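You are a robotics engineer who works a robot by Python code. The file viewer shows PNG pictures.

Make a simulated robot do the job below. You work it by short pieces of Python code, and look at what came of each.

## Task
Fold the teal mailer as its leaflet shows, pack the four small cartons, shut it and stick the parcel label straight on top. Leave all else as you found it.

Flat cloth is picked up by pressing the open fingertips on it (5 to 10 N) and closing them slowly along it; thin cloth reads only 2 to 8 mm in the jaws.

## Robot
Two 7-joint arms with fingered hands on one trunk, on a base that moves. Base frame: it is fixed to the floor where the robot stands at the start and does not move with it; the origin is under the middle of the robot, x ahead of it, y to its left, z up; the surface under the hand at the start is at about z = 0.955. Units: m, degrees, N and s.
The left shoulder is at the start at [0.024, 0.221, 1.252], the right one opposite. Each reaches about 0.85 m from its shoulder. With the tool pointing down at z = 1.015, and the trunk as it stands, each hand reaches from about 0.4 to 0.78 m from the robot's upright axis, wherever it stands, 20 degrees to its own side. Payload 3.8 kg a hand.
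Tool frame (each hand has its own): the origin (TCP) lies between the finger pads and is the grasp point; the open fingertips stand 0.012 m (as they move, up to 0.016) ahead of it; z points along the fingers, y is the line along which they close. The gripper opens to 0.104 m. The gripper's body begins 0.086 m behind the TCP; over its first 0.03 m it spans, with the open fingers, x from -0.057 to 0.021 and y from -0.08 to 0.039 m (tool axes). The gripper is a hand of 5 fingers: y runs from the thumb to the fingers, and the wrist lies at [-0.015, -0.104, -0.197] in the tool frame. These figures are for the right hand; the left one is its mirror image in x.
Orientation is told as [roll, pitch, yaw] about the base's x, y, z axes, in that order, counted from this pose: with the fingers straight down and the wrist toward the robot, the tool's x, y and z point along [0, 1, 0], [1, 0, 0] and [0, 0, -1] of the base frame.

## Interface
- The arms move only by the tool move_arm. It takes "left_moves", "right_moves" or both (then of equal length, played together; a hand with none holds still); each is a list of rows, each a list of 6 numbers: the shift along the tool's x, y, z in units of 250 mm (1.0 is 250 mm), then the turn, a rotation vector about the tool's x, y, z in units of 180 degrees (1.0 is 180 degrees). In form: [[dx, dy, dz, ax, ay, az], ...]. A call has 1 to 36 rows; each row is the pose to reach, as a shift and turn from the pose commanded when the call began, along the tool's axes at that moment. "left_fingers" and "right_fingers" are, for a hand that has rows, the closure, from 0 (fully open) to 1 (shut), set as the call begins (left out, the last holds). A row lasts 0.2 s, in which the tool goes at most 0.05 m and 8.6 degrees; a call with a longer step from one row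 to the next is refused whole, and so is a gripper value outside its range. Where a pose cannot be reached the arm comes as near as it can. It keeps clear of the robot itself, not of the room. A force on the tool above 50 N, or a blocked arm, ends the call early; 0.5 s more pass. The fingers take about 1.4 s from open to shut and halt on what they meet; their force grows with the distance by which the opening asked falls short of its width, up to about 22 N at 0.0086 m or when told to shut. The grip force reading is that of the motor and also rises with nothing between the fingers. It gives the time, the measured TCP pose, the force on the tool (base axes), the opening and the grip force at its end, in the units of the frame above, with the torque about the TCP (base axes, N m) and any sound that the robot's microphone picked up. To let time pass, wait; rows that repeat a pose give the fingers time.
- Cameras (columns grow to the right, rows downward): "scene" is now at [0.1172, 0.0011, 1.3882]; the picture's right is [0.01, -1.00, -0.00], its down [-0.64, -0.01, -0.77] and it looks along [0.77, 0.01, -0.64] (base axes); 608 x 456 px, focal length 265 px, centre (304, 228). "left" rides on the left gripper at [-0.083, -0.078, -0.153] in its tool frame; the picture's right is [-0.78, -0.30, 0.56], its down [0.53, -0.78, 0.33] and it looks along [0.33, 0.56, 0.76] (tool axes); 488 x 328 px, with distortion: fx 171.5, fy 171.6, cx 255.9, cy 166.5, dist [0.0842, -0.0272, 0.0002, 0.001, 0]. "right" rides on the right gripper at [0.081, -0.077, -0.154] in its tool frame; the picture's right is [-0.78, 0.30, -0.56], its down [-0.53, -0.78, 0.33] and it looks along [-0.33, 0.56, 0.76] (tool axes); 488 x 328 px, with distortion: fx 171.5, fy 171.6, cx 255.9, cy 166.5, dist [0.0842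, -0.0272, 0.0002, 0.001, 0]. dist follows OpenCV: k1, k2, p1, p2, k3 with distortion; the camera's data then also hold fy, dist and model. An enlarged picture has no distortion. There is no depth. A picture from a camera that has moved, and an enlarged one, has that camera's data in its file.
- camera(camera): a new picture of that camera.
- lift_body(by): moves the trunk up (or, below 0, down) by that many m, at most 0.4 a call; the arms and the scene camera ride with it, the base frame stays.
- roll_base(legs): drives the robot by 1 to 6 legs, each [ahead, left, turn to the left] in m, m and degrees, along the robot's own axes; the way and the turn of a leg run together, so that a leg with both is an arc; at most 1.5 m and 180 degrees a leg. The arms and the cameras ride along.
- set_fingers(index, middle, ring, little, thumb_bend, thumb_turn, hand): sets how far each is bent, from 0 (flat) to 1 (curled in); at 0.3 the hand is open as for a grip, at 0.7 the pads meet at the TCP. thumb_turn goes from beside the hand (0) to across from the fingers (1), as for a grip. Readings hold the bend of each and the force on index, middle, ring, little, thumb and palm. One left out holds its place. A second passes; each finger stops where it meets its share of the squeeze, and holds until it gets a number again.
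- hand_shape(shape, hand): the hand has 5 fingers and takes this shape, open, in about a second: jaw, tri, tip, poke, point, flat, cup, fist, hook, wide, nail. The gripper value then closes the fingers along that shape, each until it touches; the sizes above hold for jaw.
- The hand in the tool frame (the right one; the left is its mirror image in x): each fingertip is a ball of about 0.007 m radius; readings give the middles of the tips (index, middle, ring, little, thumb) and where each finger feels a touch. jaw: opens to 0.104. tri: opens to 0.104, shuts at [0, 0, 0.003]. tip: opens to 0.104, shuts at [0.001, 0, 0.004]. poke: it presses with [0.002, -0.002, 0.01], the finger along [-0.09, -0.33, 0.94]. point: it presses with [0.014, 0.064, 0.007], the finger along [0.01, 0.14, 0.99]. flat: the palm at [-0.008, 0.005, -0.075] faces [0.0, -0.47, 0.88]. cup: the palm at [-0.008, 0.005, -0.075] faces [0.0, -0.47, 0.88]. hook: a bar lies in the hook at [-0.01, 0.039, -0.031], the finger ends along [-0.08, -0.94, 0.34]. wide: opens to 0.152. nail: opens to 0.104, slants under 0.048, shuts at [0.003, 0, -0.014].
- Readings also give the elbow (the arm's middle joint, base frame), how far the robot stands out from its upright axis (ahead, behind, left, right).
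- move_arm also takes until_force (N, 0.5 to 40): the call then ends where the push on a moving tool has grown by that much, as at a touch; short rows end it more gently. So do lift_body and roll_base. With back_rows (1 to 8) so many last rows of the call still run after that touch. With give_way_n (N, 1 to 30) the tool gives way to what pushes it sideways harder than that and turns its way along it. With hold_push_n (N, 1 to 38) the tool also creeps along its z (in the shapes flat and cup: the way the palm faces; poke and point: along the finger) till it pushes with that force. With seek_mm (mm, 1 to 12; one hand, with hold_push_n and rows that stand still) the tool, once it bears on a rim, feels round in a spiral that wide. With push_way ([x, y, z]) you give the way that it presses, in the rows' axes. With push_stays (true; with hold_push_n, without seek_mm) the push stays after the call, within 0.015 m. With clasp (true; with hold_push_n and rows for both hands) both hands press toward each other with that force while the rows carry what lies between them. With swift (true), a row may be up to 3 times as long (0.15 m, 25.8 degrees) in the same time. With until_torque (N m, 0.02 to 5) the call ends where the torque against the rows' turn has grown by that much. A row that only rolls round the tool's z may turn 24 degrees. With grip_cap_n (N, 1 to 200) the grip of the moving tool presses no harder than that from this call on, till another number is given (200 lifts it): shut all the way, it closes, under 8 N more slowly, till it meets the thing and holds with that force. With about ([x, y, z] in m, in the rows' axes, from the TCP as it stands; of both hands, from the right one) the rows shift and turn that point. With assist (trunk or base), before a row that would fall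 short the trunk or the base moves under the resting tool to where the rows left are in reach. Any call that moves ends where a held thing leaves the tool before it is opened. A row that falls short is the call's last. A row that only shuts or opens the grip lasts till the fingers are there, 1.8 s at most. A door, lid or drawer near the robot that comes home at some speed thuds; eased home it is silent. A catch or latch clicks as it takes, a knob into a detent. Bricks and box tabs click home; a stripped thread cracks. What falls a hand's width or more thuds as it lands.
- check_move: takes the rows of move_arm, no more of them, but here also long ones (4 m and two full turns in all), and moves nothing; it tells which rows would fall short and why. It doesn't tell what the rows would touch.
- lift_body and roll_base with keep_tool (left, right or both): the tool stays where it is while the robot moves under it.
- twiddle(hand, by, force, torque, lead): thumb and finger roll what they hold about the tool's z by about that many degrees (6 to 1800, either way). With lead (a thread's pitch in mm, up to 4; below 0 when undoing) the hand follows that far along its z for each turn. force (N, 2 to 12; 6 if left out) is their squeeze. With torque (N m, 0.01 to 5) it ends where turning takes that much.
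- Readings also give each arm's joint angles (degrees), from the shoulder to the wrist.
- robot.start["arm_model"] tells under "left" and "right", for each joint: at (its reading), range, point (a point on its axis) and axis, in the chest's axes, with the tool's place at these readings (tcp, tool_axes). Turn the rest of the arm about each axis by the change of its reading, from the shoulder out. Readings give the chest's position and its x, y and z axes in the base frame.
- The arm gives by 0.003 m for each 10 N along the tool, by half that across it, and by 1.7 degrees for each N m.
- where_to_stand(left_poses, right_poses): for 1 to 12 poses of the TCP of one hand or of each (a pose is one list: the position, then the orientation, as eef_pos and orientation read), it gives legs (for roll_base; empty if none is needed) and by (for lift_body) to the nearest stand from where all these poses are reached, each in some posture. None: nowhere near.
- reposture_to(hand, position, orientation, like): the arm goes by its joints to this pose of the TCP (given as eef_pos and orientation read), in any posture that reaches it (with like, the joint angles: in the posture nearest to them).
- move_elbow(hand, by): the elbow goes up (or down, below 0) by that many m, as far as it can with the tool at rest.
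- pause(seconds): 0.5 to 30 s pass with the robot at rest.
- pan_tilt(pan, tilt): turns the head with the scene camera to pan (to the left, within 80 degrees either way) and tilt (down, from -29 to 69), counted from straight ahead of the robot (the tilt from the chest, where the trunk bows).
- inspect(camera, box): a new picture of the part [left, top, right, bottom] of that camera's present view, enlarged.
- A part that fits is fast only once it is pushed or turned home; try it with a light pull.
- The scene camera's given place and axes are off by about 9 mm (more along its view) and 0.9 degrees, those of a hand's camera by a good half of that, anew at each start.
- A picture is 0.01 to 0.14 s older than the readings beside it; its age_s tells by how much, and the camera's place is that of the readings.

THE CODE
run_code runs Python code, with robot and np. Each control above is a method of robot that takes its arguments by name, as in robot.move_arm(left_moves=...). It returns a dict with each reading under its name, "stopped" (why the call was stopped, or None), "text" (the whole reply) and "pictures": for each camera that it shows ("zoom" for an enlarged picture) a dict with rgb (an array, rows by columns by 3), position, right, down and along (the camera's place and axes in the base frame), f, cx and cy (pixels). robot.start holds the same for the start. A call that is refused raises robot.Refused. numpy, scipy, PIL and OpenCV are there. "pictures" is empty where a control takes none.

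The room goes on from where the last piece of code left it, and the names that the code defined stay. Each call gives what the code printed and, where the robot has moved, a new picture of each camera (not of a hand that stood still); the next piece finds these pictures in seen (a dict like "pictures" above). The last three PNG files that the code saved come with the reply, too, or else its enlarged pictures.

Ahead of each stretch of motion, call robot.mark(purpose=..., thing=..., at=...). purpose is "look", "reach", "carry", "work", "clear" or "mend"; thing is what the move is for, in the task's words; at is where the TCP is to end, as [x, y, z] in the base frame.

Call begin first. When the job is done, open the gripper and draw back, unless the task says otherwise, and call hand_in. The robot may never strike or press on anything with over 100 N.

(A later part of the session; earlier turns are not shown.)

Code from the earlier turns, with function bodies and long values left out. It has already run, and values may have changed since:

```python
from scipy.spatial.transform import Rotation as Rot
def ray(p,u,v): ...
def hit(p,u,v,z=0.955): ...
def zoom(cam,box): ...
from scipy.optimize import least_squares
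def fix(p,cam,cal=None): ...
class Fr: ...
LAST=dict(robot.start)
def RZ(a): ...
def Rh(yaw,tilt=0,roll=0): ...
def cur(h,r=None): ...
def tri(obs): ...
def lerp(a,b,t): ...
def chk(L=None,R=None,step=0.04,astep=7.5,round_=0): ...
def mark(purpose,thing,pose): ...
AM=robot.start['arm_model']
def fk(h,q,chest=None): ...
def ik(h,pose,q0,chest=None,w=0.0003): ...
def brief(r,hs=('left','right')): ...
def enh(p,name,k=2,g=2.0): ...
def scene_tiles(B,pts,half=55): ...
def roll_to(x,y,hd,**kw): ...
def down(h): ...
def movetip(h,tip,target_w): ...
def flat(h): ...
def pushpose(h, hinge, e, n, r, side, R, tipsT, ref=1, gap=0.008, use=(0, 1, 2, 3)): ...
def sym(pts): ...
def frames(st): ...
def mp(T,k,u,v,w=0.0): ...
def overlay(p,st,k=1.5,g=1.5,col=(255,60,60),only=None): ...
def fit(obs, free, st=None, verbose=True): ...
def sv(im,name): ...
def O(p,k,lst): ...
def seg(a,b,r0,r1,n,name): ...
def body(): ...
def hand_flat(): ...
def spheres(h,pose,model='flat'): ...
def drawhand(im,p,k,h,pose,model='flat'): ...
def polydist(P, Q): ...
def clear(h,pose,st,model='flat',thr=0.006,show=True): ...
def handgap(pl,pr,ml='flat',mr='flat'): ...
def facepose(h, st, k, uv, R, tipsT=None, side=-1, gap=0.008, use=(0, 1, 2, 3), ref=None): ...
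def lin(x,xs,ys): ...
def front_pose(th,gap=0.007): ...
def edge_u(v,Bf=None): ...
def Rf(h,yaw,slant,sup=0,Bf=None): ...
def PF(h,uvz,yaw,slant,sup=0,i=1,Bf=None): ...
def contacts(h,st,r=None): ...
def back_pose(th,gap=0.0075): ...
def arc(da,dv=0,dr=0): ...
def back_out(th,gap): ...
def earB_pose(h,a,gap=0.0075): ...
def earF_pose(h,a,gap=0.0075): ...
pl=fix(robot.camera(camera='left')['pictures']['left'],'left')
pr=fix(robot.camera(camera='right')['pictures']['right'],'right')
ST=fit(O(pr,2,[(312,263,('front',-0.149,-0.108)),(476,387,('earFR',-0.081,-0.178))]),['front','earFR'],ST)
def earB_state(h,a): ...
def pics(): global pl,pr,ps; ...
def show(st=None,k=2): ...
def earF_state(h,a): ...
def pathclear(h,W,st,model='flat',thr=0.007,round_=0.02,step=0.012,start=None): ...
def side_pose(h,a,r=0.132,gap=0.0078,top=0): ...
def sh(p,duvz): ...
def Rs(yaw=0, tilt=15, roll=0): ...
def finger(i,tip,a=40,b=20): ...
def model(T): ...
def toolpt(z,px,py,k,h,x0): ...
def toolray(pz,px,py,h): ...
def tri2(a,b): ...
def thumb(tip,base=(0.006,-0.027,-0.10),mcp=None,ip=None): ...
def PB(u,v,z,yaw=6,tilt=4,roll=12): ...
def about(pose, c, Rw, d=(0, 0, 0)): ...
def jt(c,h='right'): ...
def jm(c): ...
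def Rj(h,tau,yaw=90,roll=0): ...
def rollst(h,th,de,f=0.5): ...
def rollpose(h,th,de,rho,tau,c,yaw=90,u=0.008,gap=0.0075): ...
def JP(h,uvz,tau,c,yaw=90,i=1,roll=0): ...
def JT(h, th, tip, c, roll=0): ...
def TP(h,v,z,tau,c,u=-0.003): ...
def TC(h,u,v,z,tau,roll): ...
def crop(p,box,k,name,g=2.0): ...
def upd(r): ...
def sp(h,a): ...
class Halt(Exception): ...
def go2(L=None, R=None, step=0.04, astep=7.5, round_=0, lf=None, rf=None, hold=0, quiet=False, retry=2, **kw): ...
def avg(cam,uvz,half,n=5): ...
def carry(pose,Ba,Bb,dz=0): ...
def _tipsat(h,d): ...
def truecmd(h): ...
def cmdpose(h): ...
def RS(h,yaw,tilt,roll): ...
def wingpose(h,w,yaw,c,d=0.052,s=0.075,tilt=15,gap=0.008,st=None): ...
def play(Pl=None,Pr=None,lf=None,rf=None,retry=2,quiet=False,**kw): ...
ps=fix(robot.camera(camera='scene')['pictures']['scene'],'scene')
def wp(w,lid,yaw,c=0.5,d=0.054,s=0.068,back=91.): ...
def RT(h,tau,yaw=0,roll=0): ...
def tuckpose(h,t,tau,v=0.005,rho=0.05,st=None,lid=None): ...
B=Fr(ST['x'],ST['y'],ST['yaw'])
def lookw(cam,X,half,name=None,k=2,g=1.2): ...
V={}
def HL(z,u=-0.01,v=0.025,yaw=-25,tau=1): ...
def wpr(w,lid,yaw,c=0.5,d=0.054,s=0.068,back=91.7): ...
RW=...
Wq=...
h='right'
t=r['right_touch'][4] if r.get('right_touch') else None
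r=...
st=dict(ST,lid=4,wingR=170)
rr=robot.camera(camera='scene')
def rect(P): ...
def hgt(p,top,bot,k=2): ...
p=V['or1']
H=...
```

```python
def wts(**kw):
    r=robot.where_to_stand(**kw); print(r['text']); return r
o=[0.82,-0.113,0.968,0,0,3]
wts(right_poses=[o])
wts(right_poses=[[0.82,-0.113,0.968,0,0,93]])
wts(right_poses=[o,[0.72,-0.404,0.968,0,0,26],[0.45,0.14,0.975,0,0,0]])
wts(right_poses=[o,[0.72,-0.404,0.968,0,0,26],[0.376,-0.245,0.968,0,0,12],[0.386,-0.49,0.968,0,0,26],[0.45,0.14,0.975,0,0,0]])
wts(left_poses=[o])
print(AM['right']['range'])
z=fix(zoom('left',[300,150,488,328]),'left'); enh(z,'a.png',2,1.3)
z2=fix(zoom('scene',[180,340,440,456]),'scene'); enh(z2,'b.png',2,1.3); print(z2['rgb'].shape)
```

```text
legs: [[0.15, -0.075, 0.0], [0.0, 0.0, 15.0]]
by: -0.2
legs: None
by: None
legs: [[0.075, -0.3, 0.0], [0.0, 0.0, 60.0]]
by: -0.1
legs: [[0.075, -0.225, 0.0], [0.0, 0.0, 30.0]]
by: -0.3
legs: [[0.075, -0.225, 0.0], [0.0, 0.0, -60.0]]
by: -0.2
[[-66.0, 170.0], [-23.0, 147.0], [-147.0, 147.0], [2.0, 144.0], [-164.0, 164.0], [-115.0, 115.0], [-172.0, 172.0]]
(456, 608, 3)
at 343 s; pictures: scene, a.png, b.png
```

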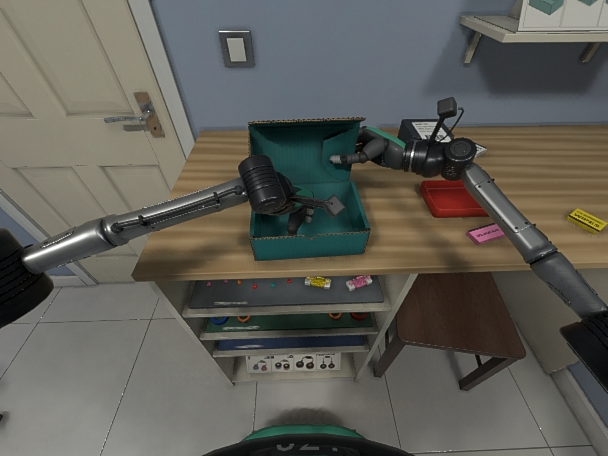

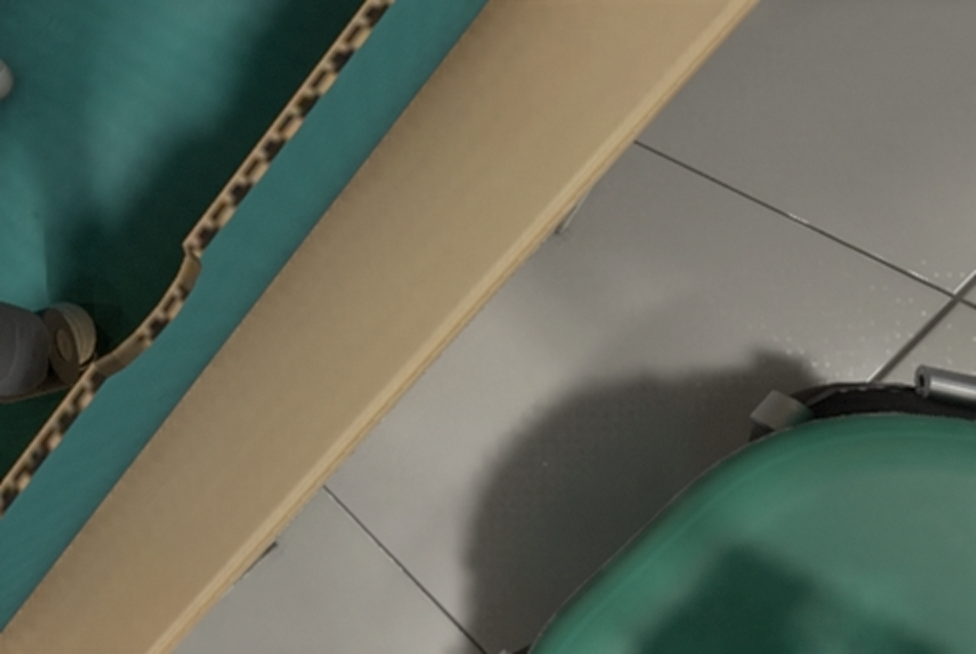

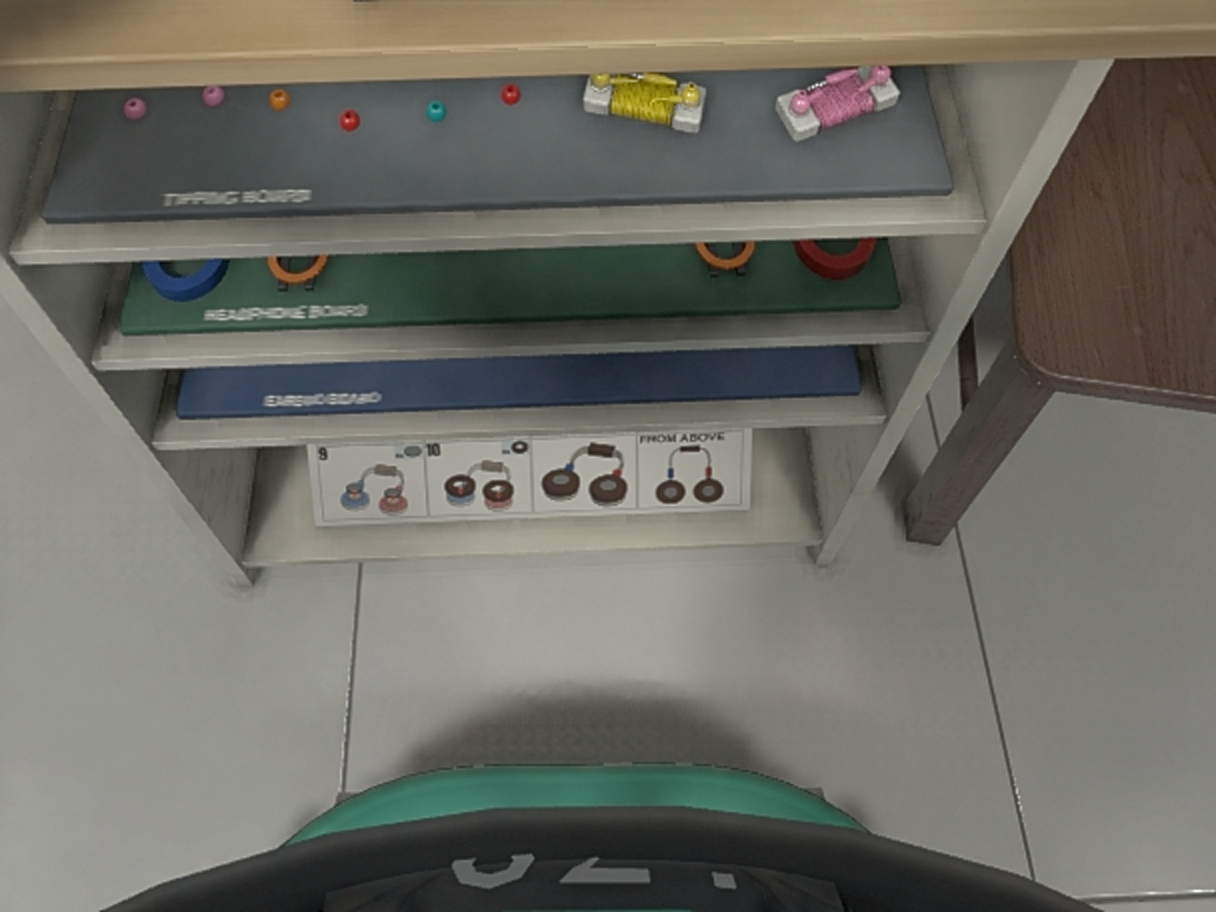

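```python
bx,by_,bh=LAST['robot x, y, heading']; Bb=Fr(bx,by_,bh)
try:
    X=tri([(z,772/2,391/2),(z2,822/2,790/2)]); print(X)
except Exception as e: print(e)
for zz in (0.1,0.15,0.2,0.25):
    print(zz,[Bb.l(hit(z2,x/2,y/2,zz))[:2].round(3).tolist() for x,y in ((600,765),(740,773),(822,790),(865,828))],[Bb.l(hit(z,x/2,y/2,zz))[:2].round(3).tolist() for x,y in ((772,391),(530,650),(700,470),(850,385),(920,370))])
```

```text
(array([ 0.1427, -0.0142,  0.1524]), [0.0015, 0.0015])
0.1 [[0.245, -0.018], [0.239, -0.136], [0.227, -0.204], [0.202, -0.235]] [[0.213, -0.201], [0.199, 0.153], [0.208, -0.097], [0.182, -0.245], [0.161, -0.289]]
0.15 [[0.239, -0.018], [0.233, -0.131], [0.222, -0.196], [0.198, -0.226]] [[0.221, -0.193], [0.208, 0.144], [0.217, -0.094], [0.192, -0.235], [0.172, -0.277]]
0.2 [[0.234, -0.017], [0.228, -0.126], [0.217, -0.188], [0.194, -0.217]] [[0.23, -0.185], [0.217, 0.134], [0.226, -0.092], [0.203, -0.225], [0.183, -0.265]]
0.25 [[0.228, -0.017], [0.223, -0.121], [0.212, -0.18], [0.19, -0.208]] [[0.239, -0.177], [0.227, 0.125], [0.234, -0.089], [0.213, -0.215], [0.194, -0.253]]
at 343 s; pictures: none, as the robot has not moved
```

```python
ST.update(wingR=90.,lid=3.)
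def WP(x,y,z,yaw,tau=0,roll=0): return (np.array([x,y,z],float),Rh(yaw,tau,roll))
WR=[(B.w((0.062,-0.072,0.150)),RS('right',10,15,-3)),(B.w((0.062,-0.10,0.152)),RS('right',10,15,-3)),(B.w((0.068,-0.15,0.158)),RS('right',6,25,-1)),(B.w((0.09,-0.21,0.16)),RS('right',3,55,0)),WP(0.57,-0.12,1.10,3,2)]
pathclear('right',WR[2:],ST,jm(0.2),thr=0.012,round_=0.25,start=WR[1])
p0=cur('left')
WL=[sh(p0,(0,0,0.03)),(B.w((-0.02,0.02,0.095)),RT('left',6,-25)),(B.w((-0.085,0.06,0.13)),RT('left',10,-25)),(B.w((-0.08,0.2,0.14)),lerp((0,RT('left',10,-25)),(0,RS('left',0,45,0)),0.6)[1]),(B.w((-0.04,0.30,0.14)),RS('left',0,45,0))]
pathclear('left',WL,ST,jm(0.4),thr=0.012,round_=0.25,start=p0)
chk(L=WL,round_=0.25); chk(R=WR,round_=0.25)
def chest_at(x,y,hd,dz=0):
    x0,y0,h0=LAST['robot x, y, heading']; Rr=RZ(hd-h0); c=np.array(LAST['chest position']); A=np.array(LAST['chest axes']).T
    return (np.array([x,y,dz])+Rr@(c-np.array([x0,y0,0])),Rr@A)
qn=np.array([60,30,-40,90,60,-90,40.])
for stand in ((0.03,0.09,20),(0.04,0.06,16),(0.02,0.05,24)):
    ch=chest_at(*stand); print(stand)
    for n,P in (('hover',WR[-1]),('orange',WP(0.82,-0.113,0.968,3,2)),('white-64',WP(0.72,-0.404,0.968,-64,2)),('white26',WP(0.72,-0.404,0.968,26,2)),('box1',WP(0.44,0.10,0.97,-2,2)),('box2',WP(0.44,0.18,0.97,-2,2)),('entry',WP(0.37,0.05,1.08,-2,2))):
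        q,e,a=ik('right',P,qn,ch); pts=fk('right',q,ch)[2]; print('  ',n,q.round(0),round(e,4),round(a,1),'reach',np.linalg.norm(pts[5]-pts[1]).round(3),'elbow',pts[3].round(2))
```

```text
0 [ 0.063 -0.112  0.153] {'wingR/thumb': 9}
0 [-0.007  0.015  0.026] {'back/ring': 10, 'back/middle': 12, 'lid/ring': 11}
1 [-0.007  0.015  0.038] {'back/ring': 12, 'lid/ring': 10, 'lid/middle': 12}
2 [-0.009  0.015  0.049] {'lid/ring': 11}
7 [-0.033  0.028  0.1  ] {'front/thumb': 11}
11 rows: every row is in reach
left fingertips at the last pose, as now bent (base frame): [[0.447, 0.43, 1.096], [0.448, 0.442, 1.085], [0.451, 0.455, 1.075], [0.454, 0.475, 1.073], [0.368, 0.439, 1.093]]
12 rows: every row is in reach
right fingertips at the last pose, as now bent (base frame): [[0.578, -0.113, 1.097], [0.58, -0.129, 1.098], [0.58, -0.146, 1.099], [0.582, -0.161, 1.112], [0.557, -0.118, 1.098]]
(0.03, 0.09, 20)
   hover [  15.   49.   14.  126.   40. -101.   30.] 0.0 0.0 reach 0.336 elbow [ 0.27 -0.3   1.08]
   orange [ 59.  37. -31.  48.  38. -59.  13.] 0.0 0.0 reach 0.59 elbow [ 0.39 -0.19  1.14]
   white-64 [ 44.  59. -24.  56.  23. -79.  69.] 0.0 0.0 reach 0.574 elbow [ 0.33 -0.3   1.15]
   white26 [ 58.  59. -16.  22.  78. -67. -61.] 0.0 0.0 reach 0.62 elbow [ 0.35 -0.29  1.19]
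   box1 [  42.   44.  -61.  134.   18. -107.   86.] 0.0 0.0 reach 0.298 elbow [ 0.34 -0.23  1.09]
   box2 [  59.   31.  -75.  121.   24. -109.   95.] 0.0 0.0 reach 0.357 elbow [ 0.38 -0.15  1.11]
   entry [  89.   50.  -80.  144.   64. -115.  108.] 0.0226 7.2 reach 0.25 elbow [ 0.39 -0.23  1.25]
(0.04, 0.06, 16)
   hover [ 29.  64. -12. 125.  49. -91.  47.] 0.0 0.0 reach 0.339 elbow [ 0.28 -0.37  1.15]
   orange [ 64.  31. -38.  46.  37. -58.  17.] 0.0 0.0 reach 0.594 elbow [ 0.39 -0.21  1.15]
   white-64 [ 51.  57. -37.  60.  26. -81.  74.] 0.0 0.0 reach 0.567 elbow [ 0.33 -0.33  1.16]
   white26 [ 47.  54.  -3.  40.  67. -70. -51.] 0.0 0.0 reach 0.603 elbow [ 0.33 -0.33  1.15]
   box1 [  51.   35.  -70.  128.   19. -108.   89.] 0.0 0.0 reach 0.326 elbow [ 0.35 -0.23  1.1 ]
   box2 [  51.   18.  -70.  114.   13. -111.   86.] 0.0 0.0 reach 0.388 elbow [ 0.35 -0.15  1.07]
   entry [  89.   41.  -82.  144.   59. -115.  112.] 0.0087 2.7 reach 0.25 elbow [ 0.4  -0.25  1.24]
(0.02, 0.05, 24)
   hover [  15.   50.   12.  127.   38. -103.   35.] 0.0 0.0 reach 0.331 elbow [ 0.29 -0.32  1.08]
   orange [ 56.  37. -24.  50.  32. -61.  16.] 0.0 0.0 reach 0.586 elbow [ 0.39 -0.21  1.13]
   white-64 [ 37.  63. -22.  63.  26. -82.  74.] 0.0 0.0 reach 0.56 elbow [ 0.33 -0.34  1.15]
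   white26 [ 32.  63.   2.  43.  78. -66. -48.] 0.0 0.0 reach 0.598 elbow [ 0.32 -0.35  1.16]
   box1 [  46.   41.  -63.  130.   18. -109.   89.] 0.0 0.0 reach 0.319 elbow [ 0.36 -0.23  1.09]
   box2 [  51.   25.  -66.  116.   15. -112.   89.] 0.0 0.0 reach 0.381 elbow [ 0.37 -0.15  1.08]
   entry [  91.   48.  -83.  144.   62. -115.  114.] 0.0121 3.8 reach 0.25 elbow [ 0.41 -0.24  1.25]
at 343 s; pictures: scene
```

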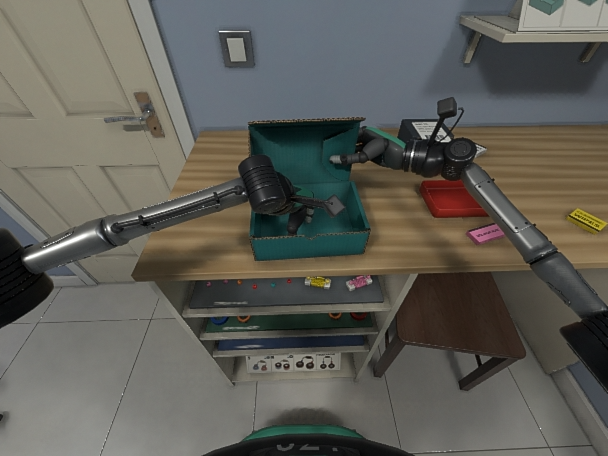

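```python
def best(h,P,ch,q0=None):
    lo,hi=np.array(AM[h]['range']).T
    def f(q):
        p,R,pts=fk(h,q,ch); m=np.minimum(q-lo,hi-q)
        return np.r_[(p-P[0])*100,Rot.from_matrix(R.T@P[1]).as_rotvec()*20,0.03*np.exp(-(m-10)/15),max(0,1.07-pts[3][2])*2]
    s=least_squares(f,qn if q0 is None else q0,max_nfev=80); q=s.x; p,R,pts=fk(h,q,ch); m=np.minimum(q-lo,hi-q)
    return q,float(m.min()),int(m.argmin())+1,np.linalg.norm(p-P[0]),np.linalg.norm(pts[5]-pts[1]),pts
PS=(('orange',WP(0.82,-0.113,0.968,3,2)),('white-64',WP(0.72,-0.404,0.968,-64,2)),('white26',WP(0.72,-0.404,0.968,26,2)),('boxR',WP(0.44,0.10,0.97,-2,2)),('boxL',WP(0.44,0.18,0.97,-2,2)),('boxLup',WP(0.43,0.18,1.06,-2,2)),
    ('mid',WP(0.46,-0.10,1.07,5,0)),('entry',WP(0.385,0.02,1.07,5,0)),('entry2',WP(0.39,0.09,1.07,5,0)),('pink',WP(0.376,-0.245,0.968,12,2)),('yel',WP(0.386,-0.49,0.968,-64,2)),('yel26',WP(0.386,-0.49,0.968,26,2)))
for stand in ((0.02,-0.03,24),(0.02,-0.08,24),(0.0,-0.05,32),(0.045,-0.04,12),(-0.03,0.06,-3)):
    ch=chest_at(*stand); out=[]
    for n,P in PS:
        q,m,j,e,re_,pts=best('right',P,ch); out.append('%s %.0f(j%d) r%.2f%s'%(n,m,j,re_,' MISS' if e>0.002 else ''))
    Bs=Fr(*stand); print(stand,'corner',Bs.w((0.225,-0.195,0))[:2].round(3),Bs.w((0.185,-0.275,0))[:2].round(3)); print('   ',' | '.join(out))
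```

```text
(0.02, -0.03, 24) corner [ 0.305 -0.117] [ 0.301 -0.206]
    orange 45(j4) r0.59 | white-64 11(j1) r0.54 | white26 57(j5) r0.56 | boxR 28(j4) r0.38 | boxL 29(j6) r0.45 | boxLup 30(j6) r0.44 | mid -1(j4) r0.25 | entry 3(j4) r0.27 | entry2 17(j4) r0.33 | pink -14(j4) r0.18 | yel 5(j4) r0.28 | yel26 -77(j4) r0.16 MISS
(0.02, -0.08, 24) corner [ 0.305 -0.167] [ 0.301 -0.256]
    orange 38(j4) r0.60 | white-64 9(j1) r0.54 | white26 60(j5) r0.54 | boxR 29(j6) r0.42 | boxL 25(j2) r0.49 | boxLup 24(j2) r0.48 | mid 4(j4) r0.27 | entry 12(j4) r0.31 | entry2 27(j4) r0.37 | pink -16(j4) r0.17 | yel -1(j4) r0.25 | yel26 -75(j4) r0.16 MISS
(0.0, -0.05, 32) corner [ 0.294 -0.096] [ 0.303 -0.185]
    orange 48(j4) r0.59 | white-64 19(j1) r0.54 | white26 44(j5) r0.55 | boxR 27(j6) r0.38 | boxL 29(j6) r0.45 | boxLup 29(j6) r0.44 | mid -1(j4) r0.24 | entry 3(j4) r0.27 | entry2 17(j4) r0.33 | pink -16(j4) r0.17 | yel 4(j4) r0.27 | yel26 -76(j4) r0.16 MISS
(0.045, -0.04, 12) corner [ 0.306 -0.184] [ 0.283 -0.271]
    orange 27(j4) r0.62 | white-64 34(j6) r0.56 | white26 53(j6) r0.56 | boxR 30(j6) r0.41 | boxL 19(j2) r0.48 | boxLup 19(j2) r0.47 | mid 5(j4) r0.28 | entry 11(j4) r0.30 | entry2 24(j4) r0.36 | pink -13(j4) r0.19 | yel 4(j4) r0.27 | yel26 15(j2) r0.36
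(-0.03, 0.06, -3) corner [ 0.184 -0.147] [ 0.14  -0.224]
    orange 9(j4) r0.62 MISS | white-64 9(j4) r0.62 MISS | white26 9(j4) r0.62 MISS | boxR 37(j6) r0.44 | boxL 24(j2) r0.49 | boxLup 24(j2) r0.47 | mid 28(j4) r0.38 | entry 19(j4) r0.34 | entry2 29(j4) r0.38 | pink 16(j4) r0.33 | yel 39(j4) r0.43 | yel26 39(j5) r0.51
at 343 s; pictures: none, as the robot has not moved
```

```python
WR[-1]=WP(0.60,-0.12,1.10,3,2)
mark('clear','right wing of the lid',WR[2])
r=go2(R=WR[:2],step=0.015,rf=0.2,round_=0.2,quiet=True)
mark('reach','orange carton',WR[-1])
r=go2(L=WL,R=WR[2:],step=0.035,round_=0.25)
show()
```

```text
left t 347.9 box [-0.0447  0.2993  0.1395] ori [-45.0, 0.1, -1.9] F [ 0.2  0.3 -0.1] ff [0.1, 0.0, 0.0, 0.0, 0.1, 0.1] op 0.0613 q [54.9, 102.4, -61.9, 121.0, 124.9, -28.2, 18.6]
right t 347.9 box [ 0.168  -0.2482  0.1461] ori [0.0, -1.7, 2.5] F [-0.1 -0.2  0.5] ff [0.0, 0.1, 0.0, 0.1, 0.0, 0.0] op 0.082 q [78.8, 35.0, -56.3, 63.7, 59.0, -69.2, 13.1]
at 348 s; pictures: scene, right, left, a.png, b.png, c.png
```

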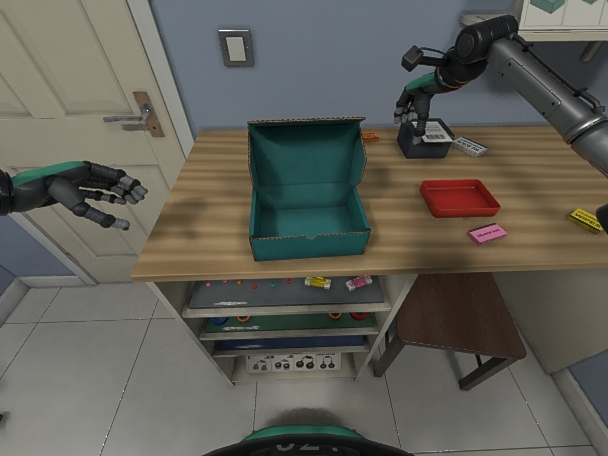

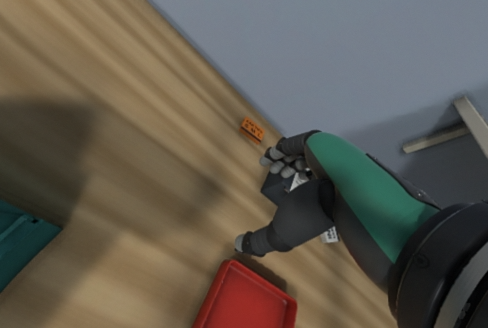

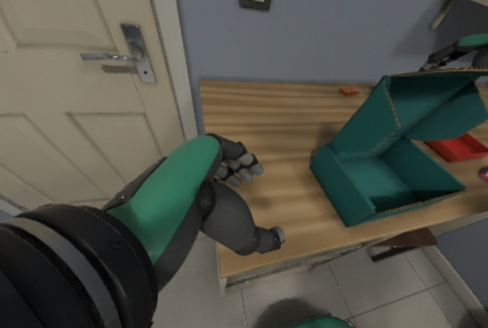

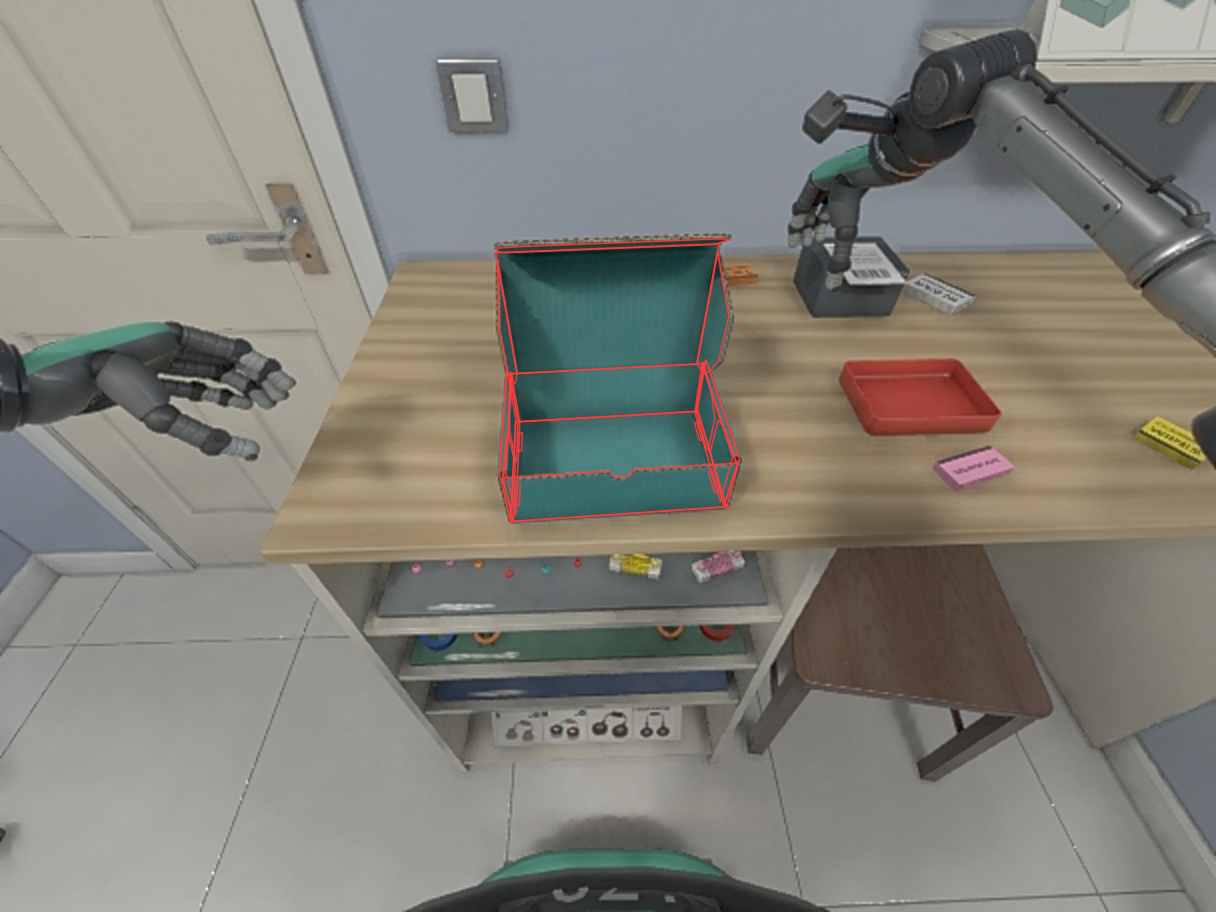

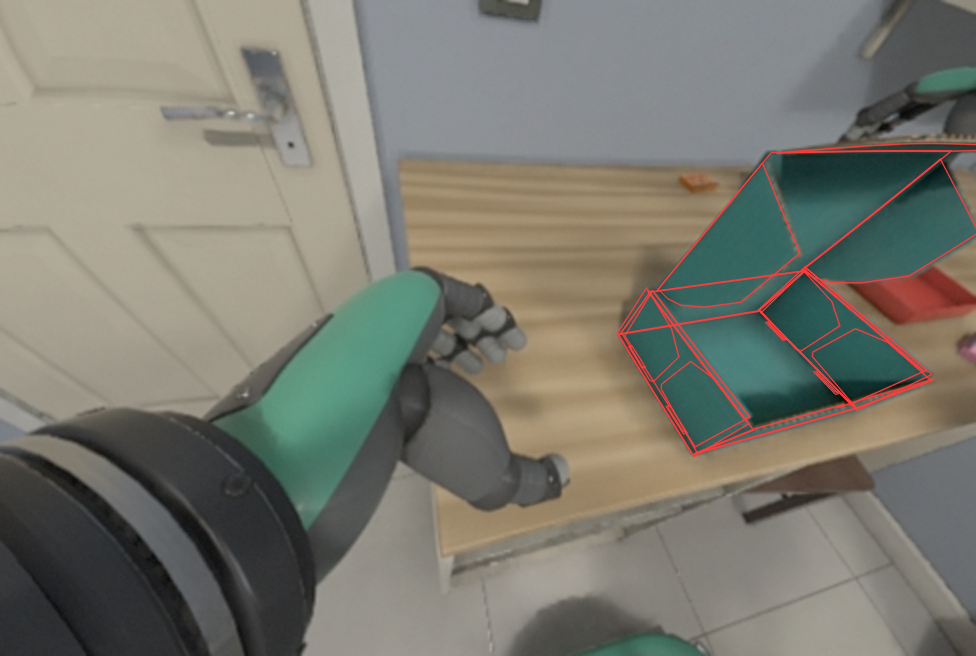

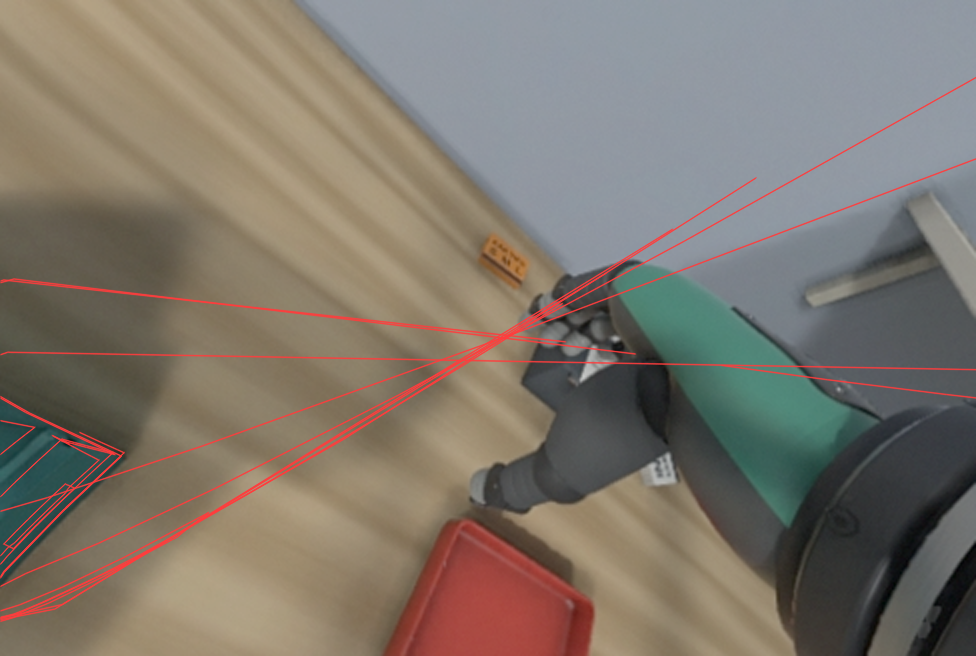

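```python
print('bracket',tri([(ps,932/2,126/2),(pr,810/2,301/2),(pl,866/2,55/2)]))
Xs=tri([(ps,921/2,40/2),(pr,920/2,200/2)]); print('shelf back left',Xs)
print('shelf front left',hit(ps,1003/2,75/2,Xs[0][2]),hit(ps,1215/2,72/2,Xs[0][2]))
V['wh1']=lookw('scene',(0.72,-0.34,0.98),51,'a.png')
V['or2']=lookw('right',(0.82,-0.113,0.965),41,'b.png')
V['pk1']=lookw('scene',(0.376,-0.245,0.965),51,'c.png')
V['ye1']=lookw('scene',(0.386,-0.49,0.965),51)
V['ps348']=ps
```

```text
bracket (array([ 0.8634, -0.3866,  1.1562]), [0.0014, 0.0004, 0.0012])
shelf back left (array([ 0.8725, -0.3286,  1.255 ]), [0.0005, 0.0005])
shelf front left [ 0.6801 -0.317   1.255 ] [ 0.6636 -0.5554  1.255 ]
at 348 s; pictures: a.png, b.png, c.png
```

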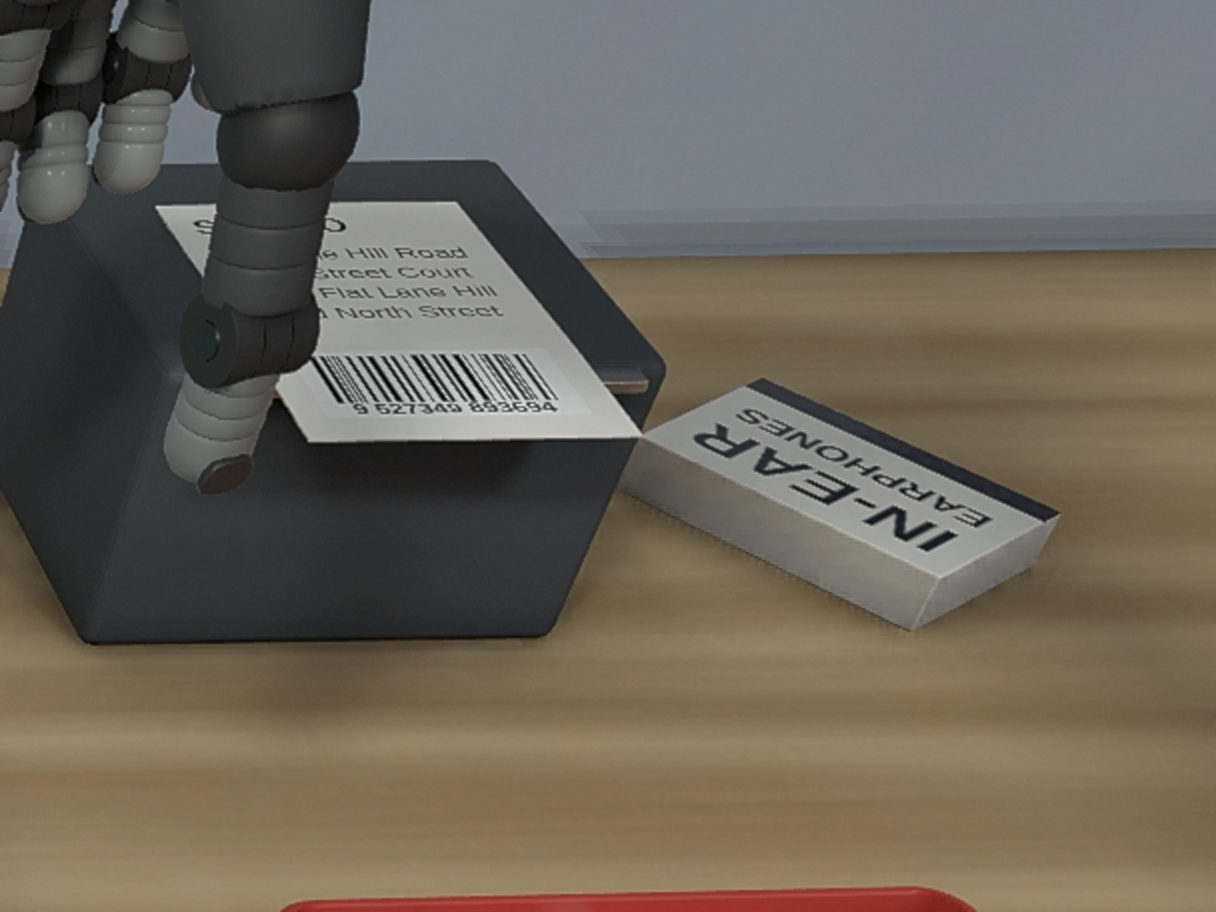

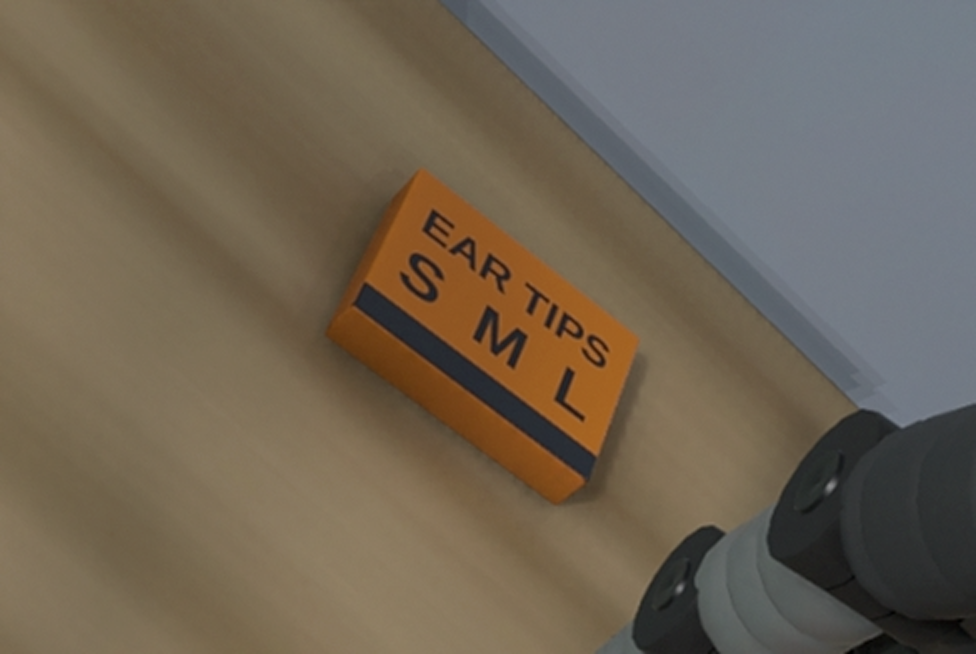

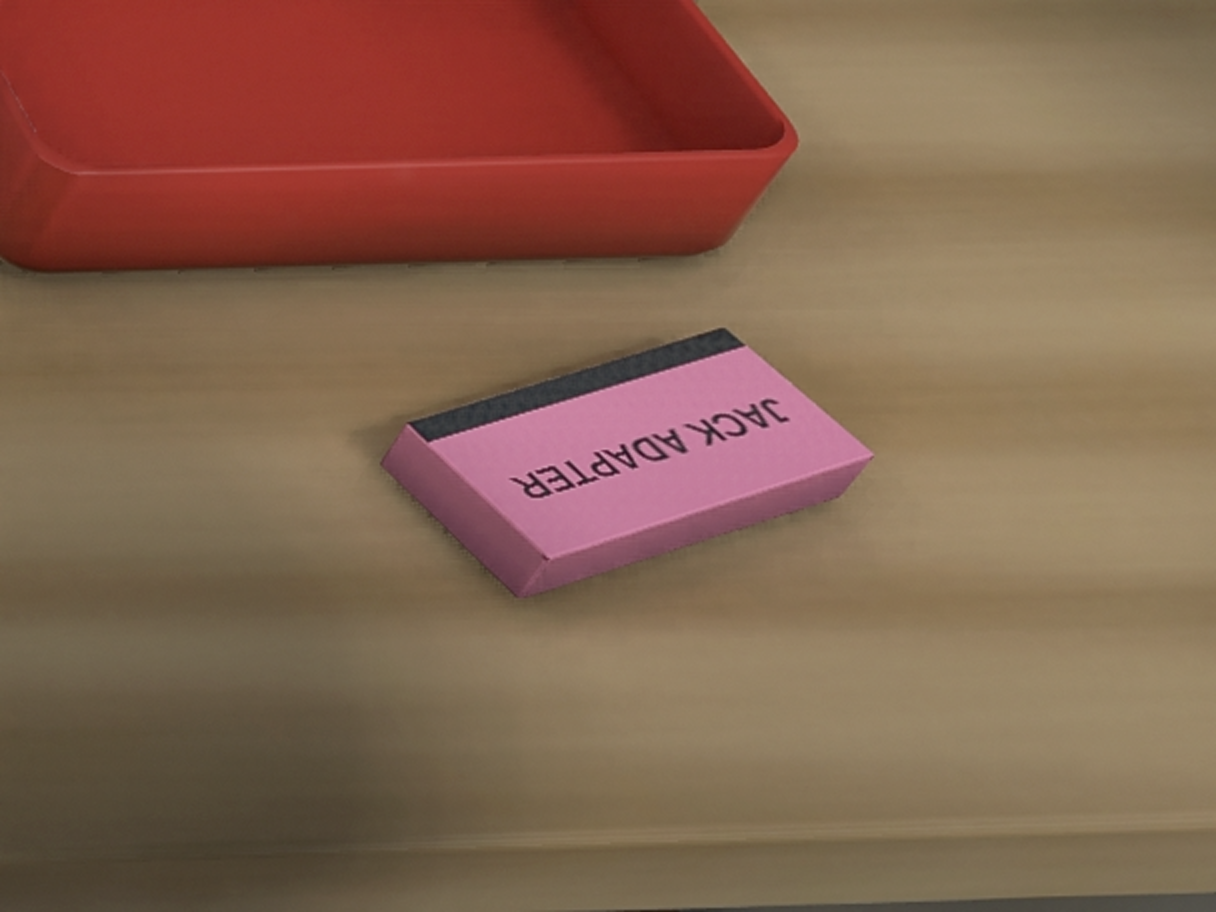

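```python
def carton(p,top,edges,k=2):
    Hs=[hgt(p,a,b,k) for a,b in edges]; H=float(np.mean(Hs)); P=[hit(p,x/k,y/k,0.956+H) for x,y in top]
    print('h',np.round(Hs,4),rect(P),np.round(P,3)[:,:2].tolist()); return np.array(P)
print('white'); Pw=carton(V['wh1'],((641,435),(760,378),(1061,514),(941,578)),(((941,578),(913,631)),((1061,514),(1031,567))))
print('pink'); Pp=carton(V['pk1'],((408,424),(724,328),(873,455),(548,560)),(((548,560),(523,597)),((408,424),(383,464)),((873,455),(838,496))))
print('orange'); Po=carton(V['or2'],((422,170),(639,339),(586,483),(353,304)),(((353,304),(327,335)),((586,483),(558,504))))
for a,b in (((308,353),(422,170)),((526,163),(639,339)),((661,239),(586,483)),((427,433),(353,304))): print(tri([(V['or1'],a[0]/2,a[1]/2),(V['or2'],b[0]/2,b[1]/2)]))
print('dispenser bottom',[hit(V['wh1'],x/2,y/2,0.956).round(3) for x,y in ((88,643),(548,637))], hgt(V['wh1'],(665,368),(550,635)),hgt(V['wh1'],(178,377),(88,643)))
for n,a,b in (('label FL',(697,334),(308,443)),('label BL',(389,167),(155,206)),('disp top FL',(503,340),(178,377)),('disp bot FL',(480,519),(88,643))): print(n,tri([(V['disp1'],a[0]/2,a[1]/2),(V['wh1'],b[0]/2,b[1]/2)]))
enh(V['ye1'],'a.png',2,1.2)
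```

```text
white
h [0.015  0.0152] (array([ 0.7224, -0.4072]), 0.0845, 0.053, 'short-axis yaw', np.float64(-62.3), np.float64(-62.4)) [[0.748, -0.364], [0.772, -0.411], [0.697, -0.45], [0.673, -0.403]]
pink
h [0.0101 0.0109 0.0114] (array([ 0.3791, -0.2517]), 0.0746, 0.0343, 'short-axis yaw', np.float64(12.4), np.float64(12.2)) [[0.388, -0.212], [0.404, -0.284], [0.37, -0.292], [0.354, -0.219]]
orange
h [0.011  0.0098] (array([ 0.8219, -0.1153]), 0.0589, 0.0439, 'short-axis yaw', np.float64(2.5), np.float64(2.8)) [[0.842, -0.085], [0.846, -0.144], [0.801, -0.146], [0.799, -0.087]]
(array([ 0.8475, -0.085 ,  0.9604]), [0.0014, 0.0014])
(array([ 0.8474, -0.1435,  0.9636]), [0.0012, 0.0012])
(array([ 0.8056, -0.1471,  0.9606]), [0.0012, 0.0012])
(array([ 0.8007, -0.0866,  0.9634]), [0.0012, 0.0012])
dispenser bottom [array([ 0.693, -0.196,  0.956]), array([ 0.681, -0.311,  0.956])] 0.07139474290023817 0.071476851618679
label FL (array([ 0.6561, -0.2105,  1.0295]), [0.0007, 0.0007])
label BL (array([ 0.7675, -0.2197,  1.0316]), [0.0008, 0.0008])
disp top FL (array([ 0.6933, -0.195 ,  1.0264]), [0.002, 0.002])
disp bot FL (array([ 0.6915, -0.1941,  0.9568]), [0.0008, 0.0008])
at 348 s; pictures: a.png
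```

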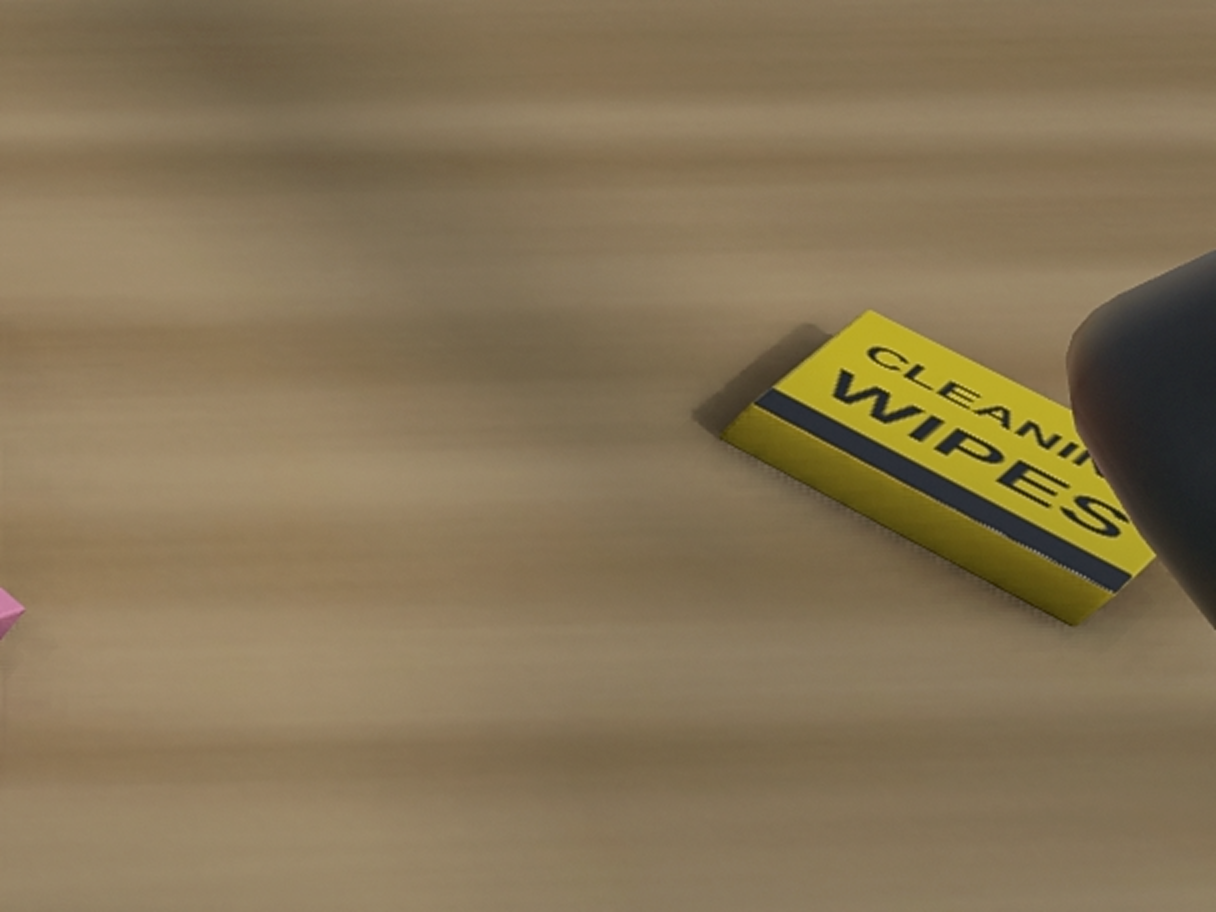

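```python
mark('reach','orange carton',np.array([0.822,-0.115,0.969]))
r=roll_to(0.02,-0.07,24,keep_tool='right')
print(r['right_eef_pos'],r['left_eef_pos'],r['right_elbow'],r['left_elbow'])
ST.update(wingR=86.); show()
```

```text
left t 354.1 box [-0.1485  0.2268  0.1383] ori [-45.0, 0.0, 27.9] F [-0.7  0.3 -0.1] ff [0.0, 0.0, 0.0, 0.0, 0.0, 0.0] op 0.0613 q [54.9, 102.2, -62.0, 120.9, 124.9, -28.2, 18.5]
right t 354.1 box [ 0.1644 -0.2496  0.1447] ori [0.1, -1.9, 2.2] F [-0.8  0.1 -0.4] ff [0.0, 0.0, 0.0, 0.0, 0.0, 0.0] op 0.082 q [66.9, 62.9, -53.9, 116.3, 49.0, -90.9, 64.5]
base [0.0212, -0.0622, 23.5]
[0.595, -0.1189, 1.0997] [0.3002, 0.3689, 1.0933] [0.3588, -0.428, 1.2009] [-0.1814, 0.4061, 1.2864]
at 354 s; pictures: scene, right, left, a.png, b.png, c.png
```

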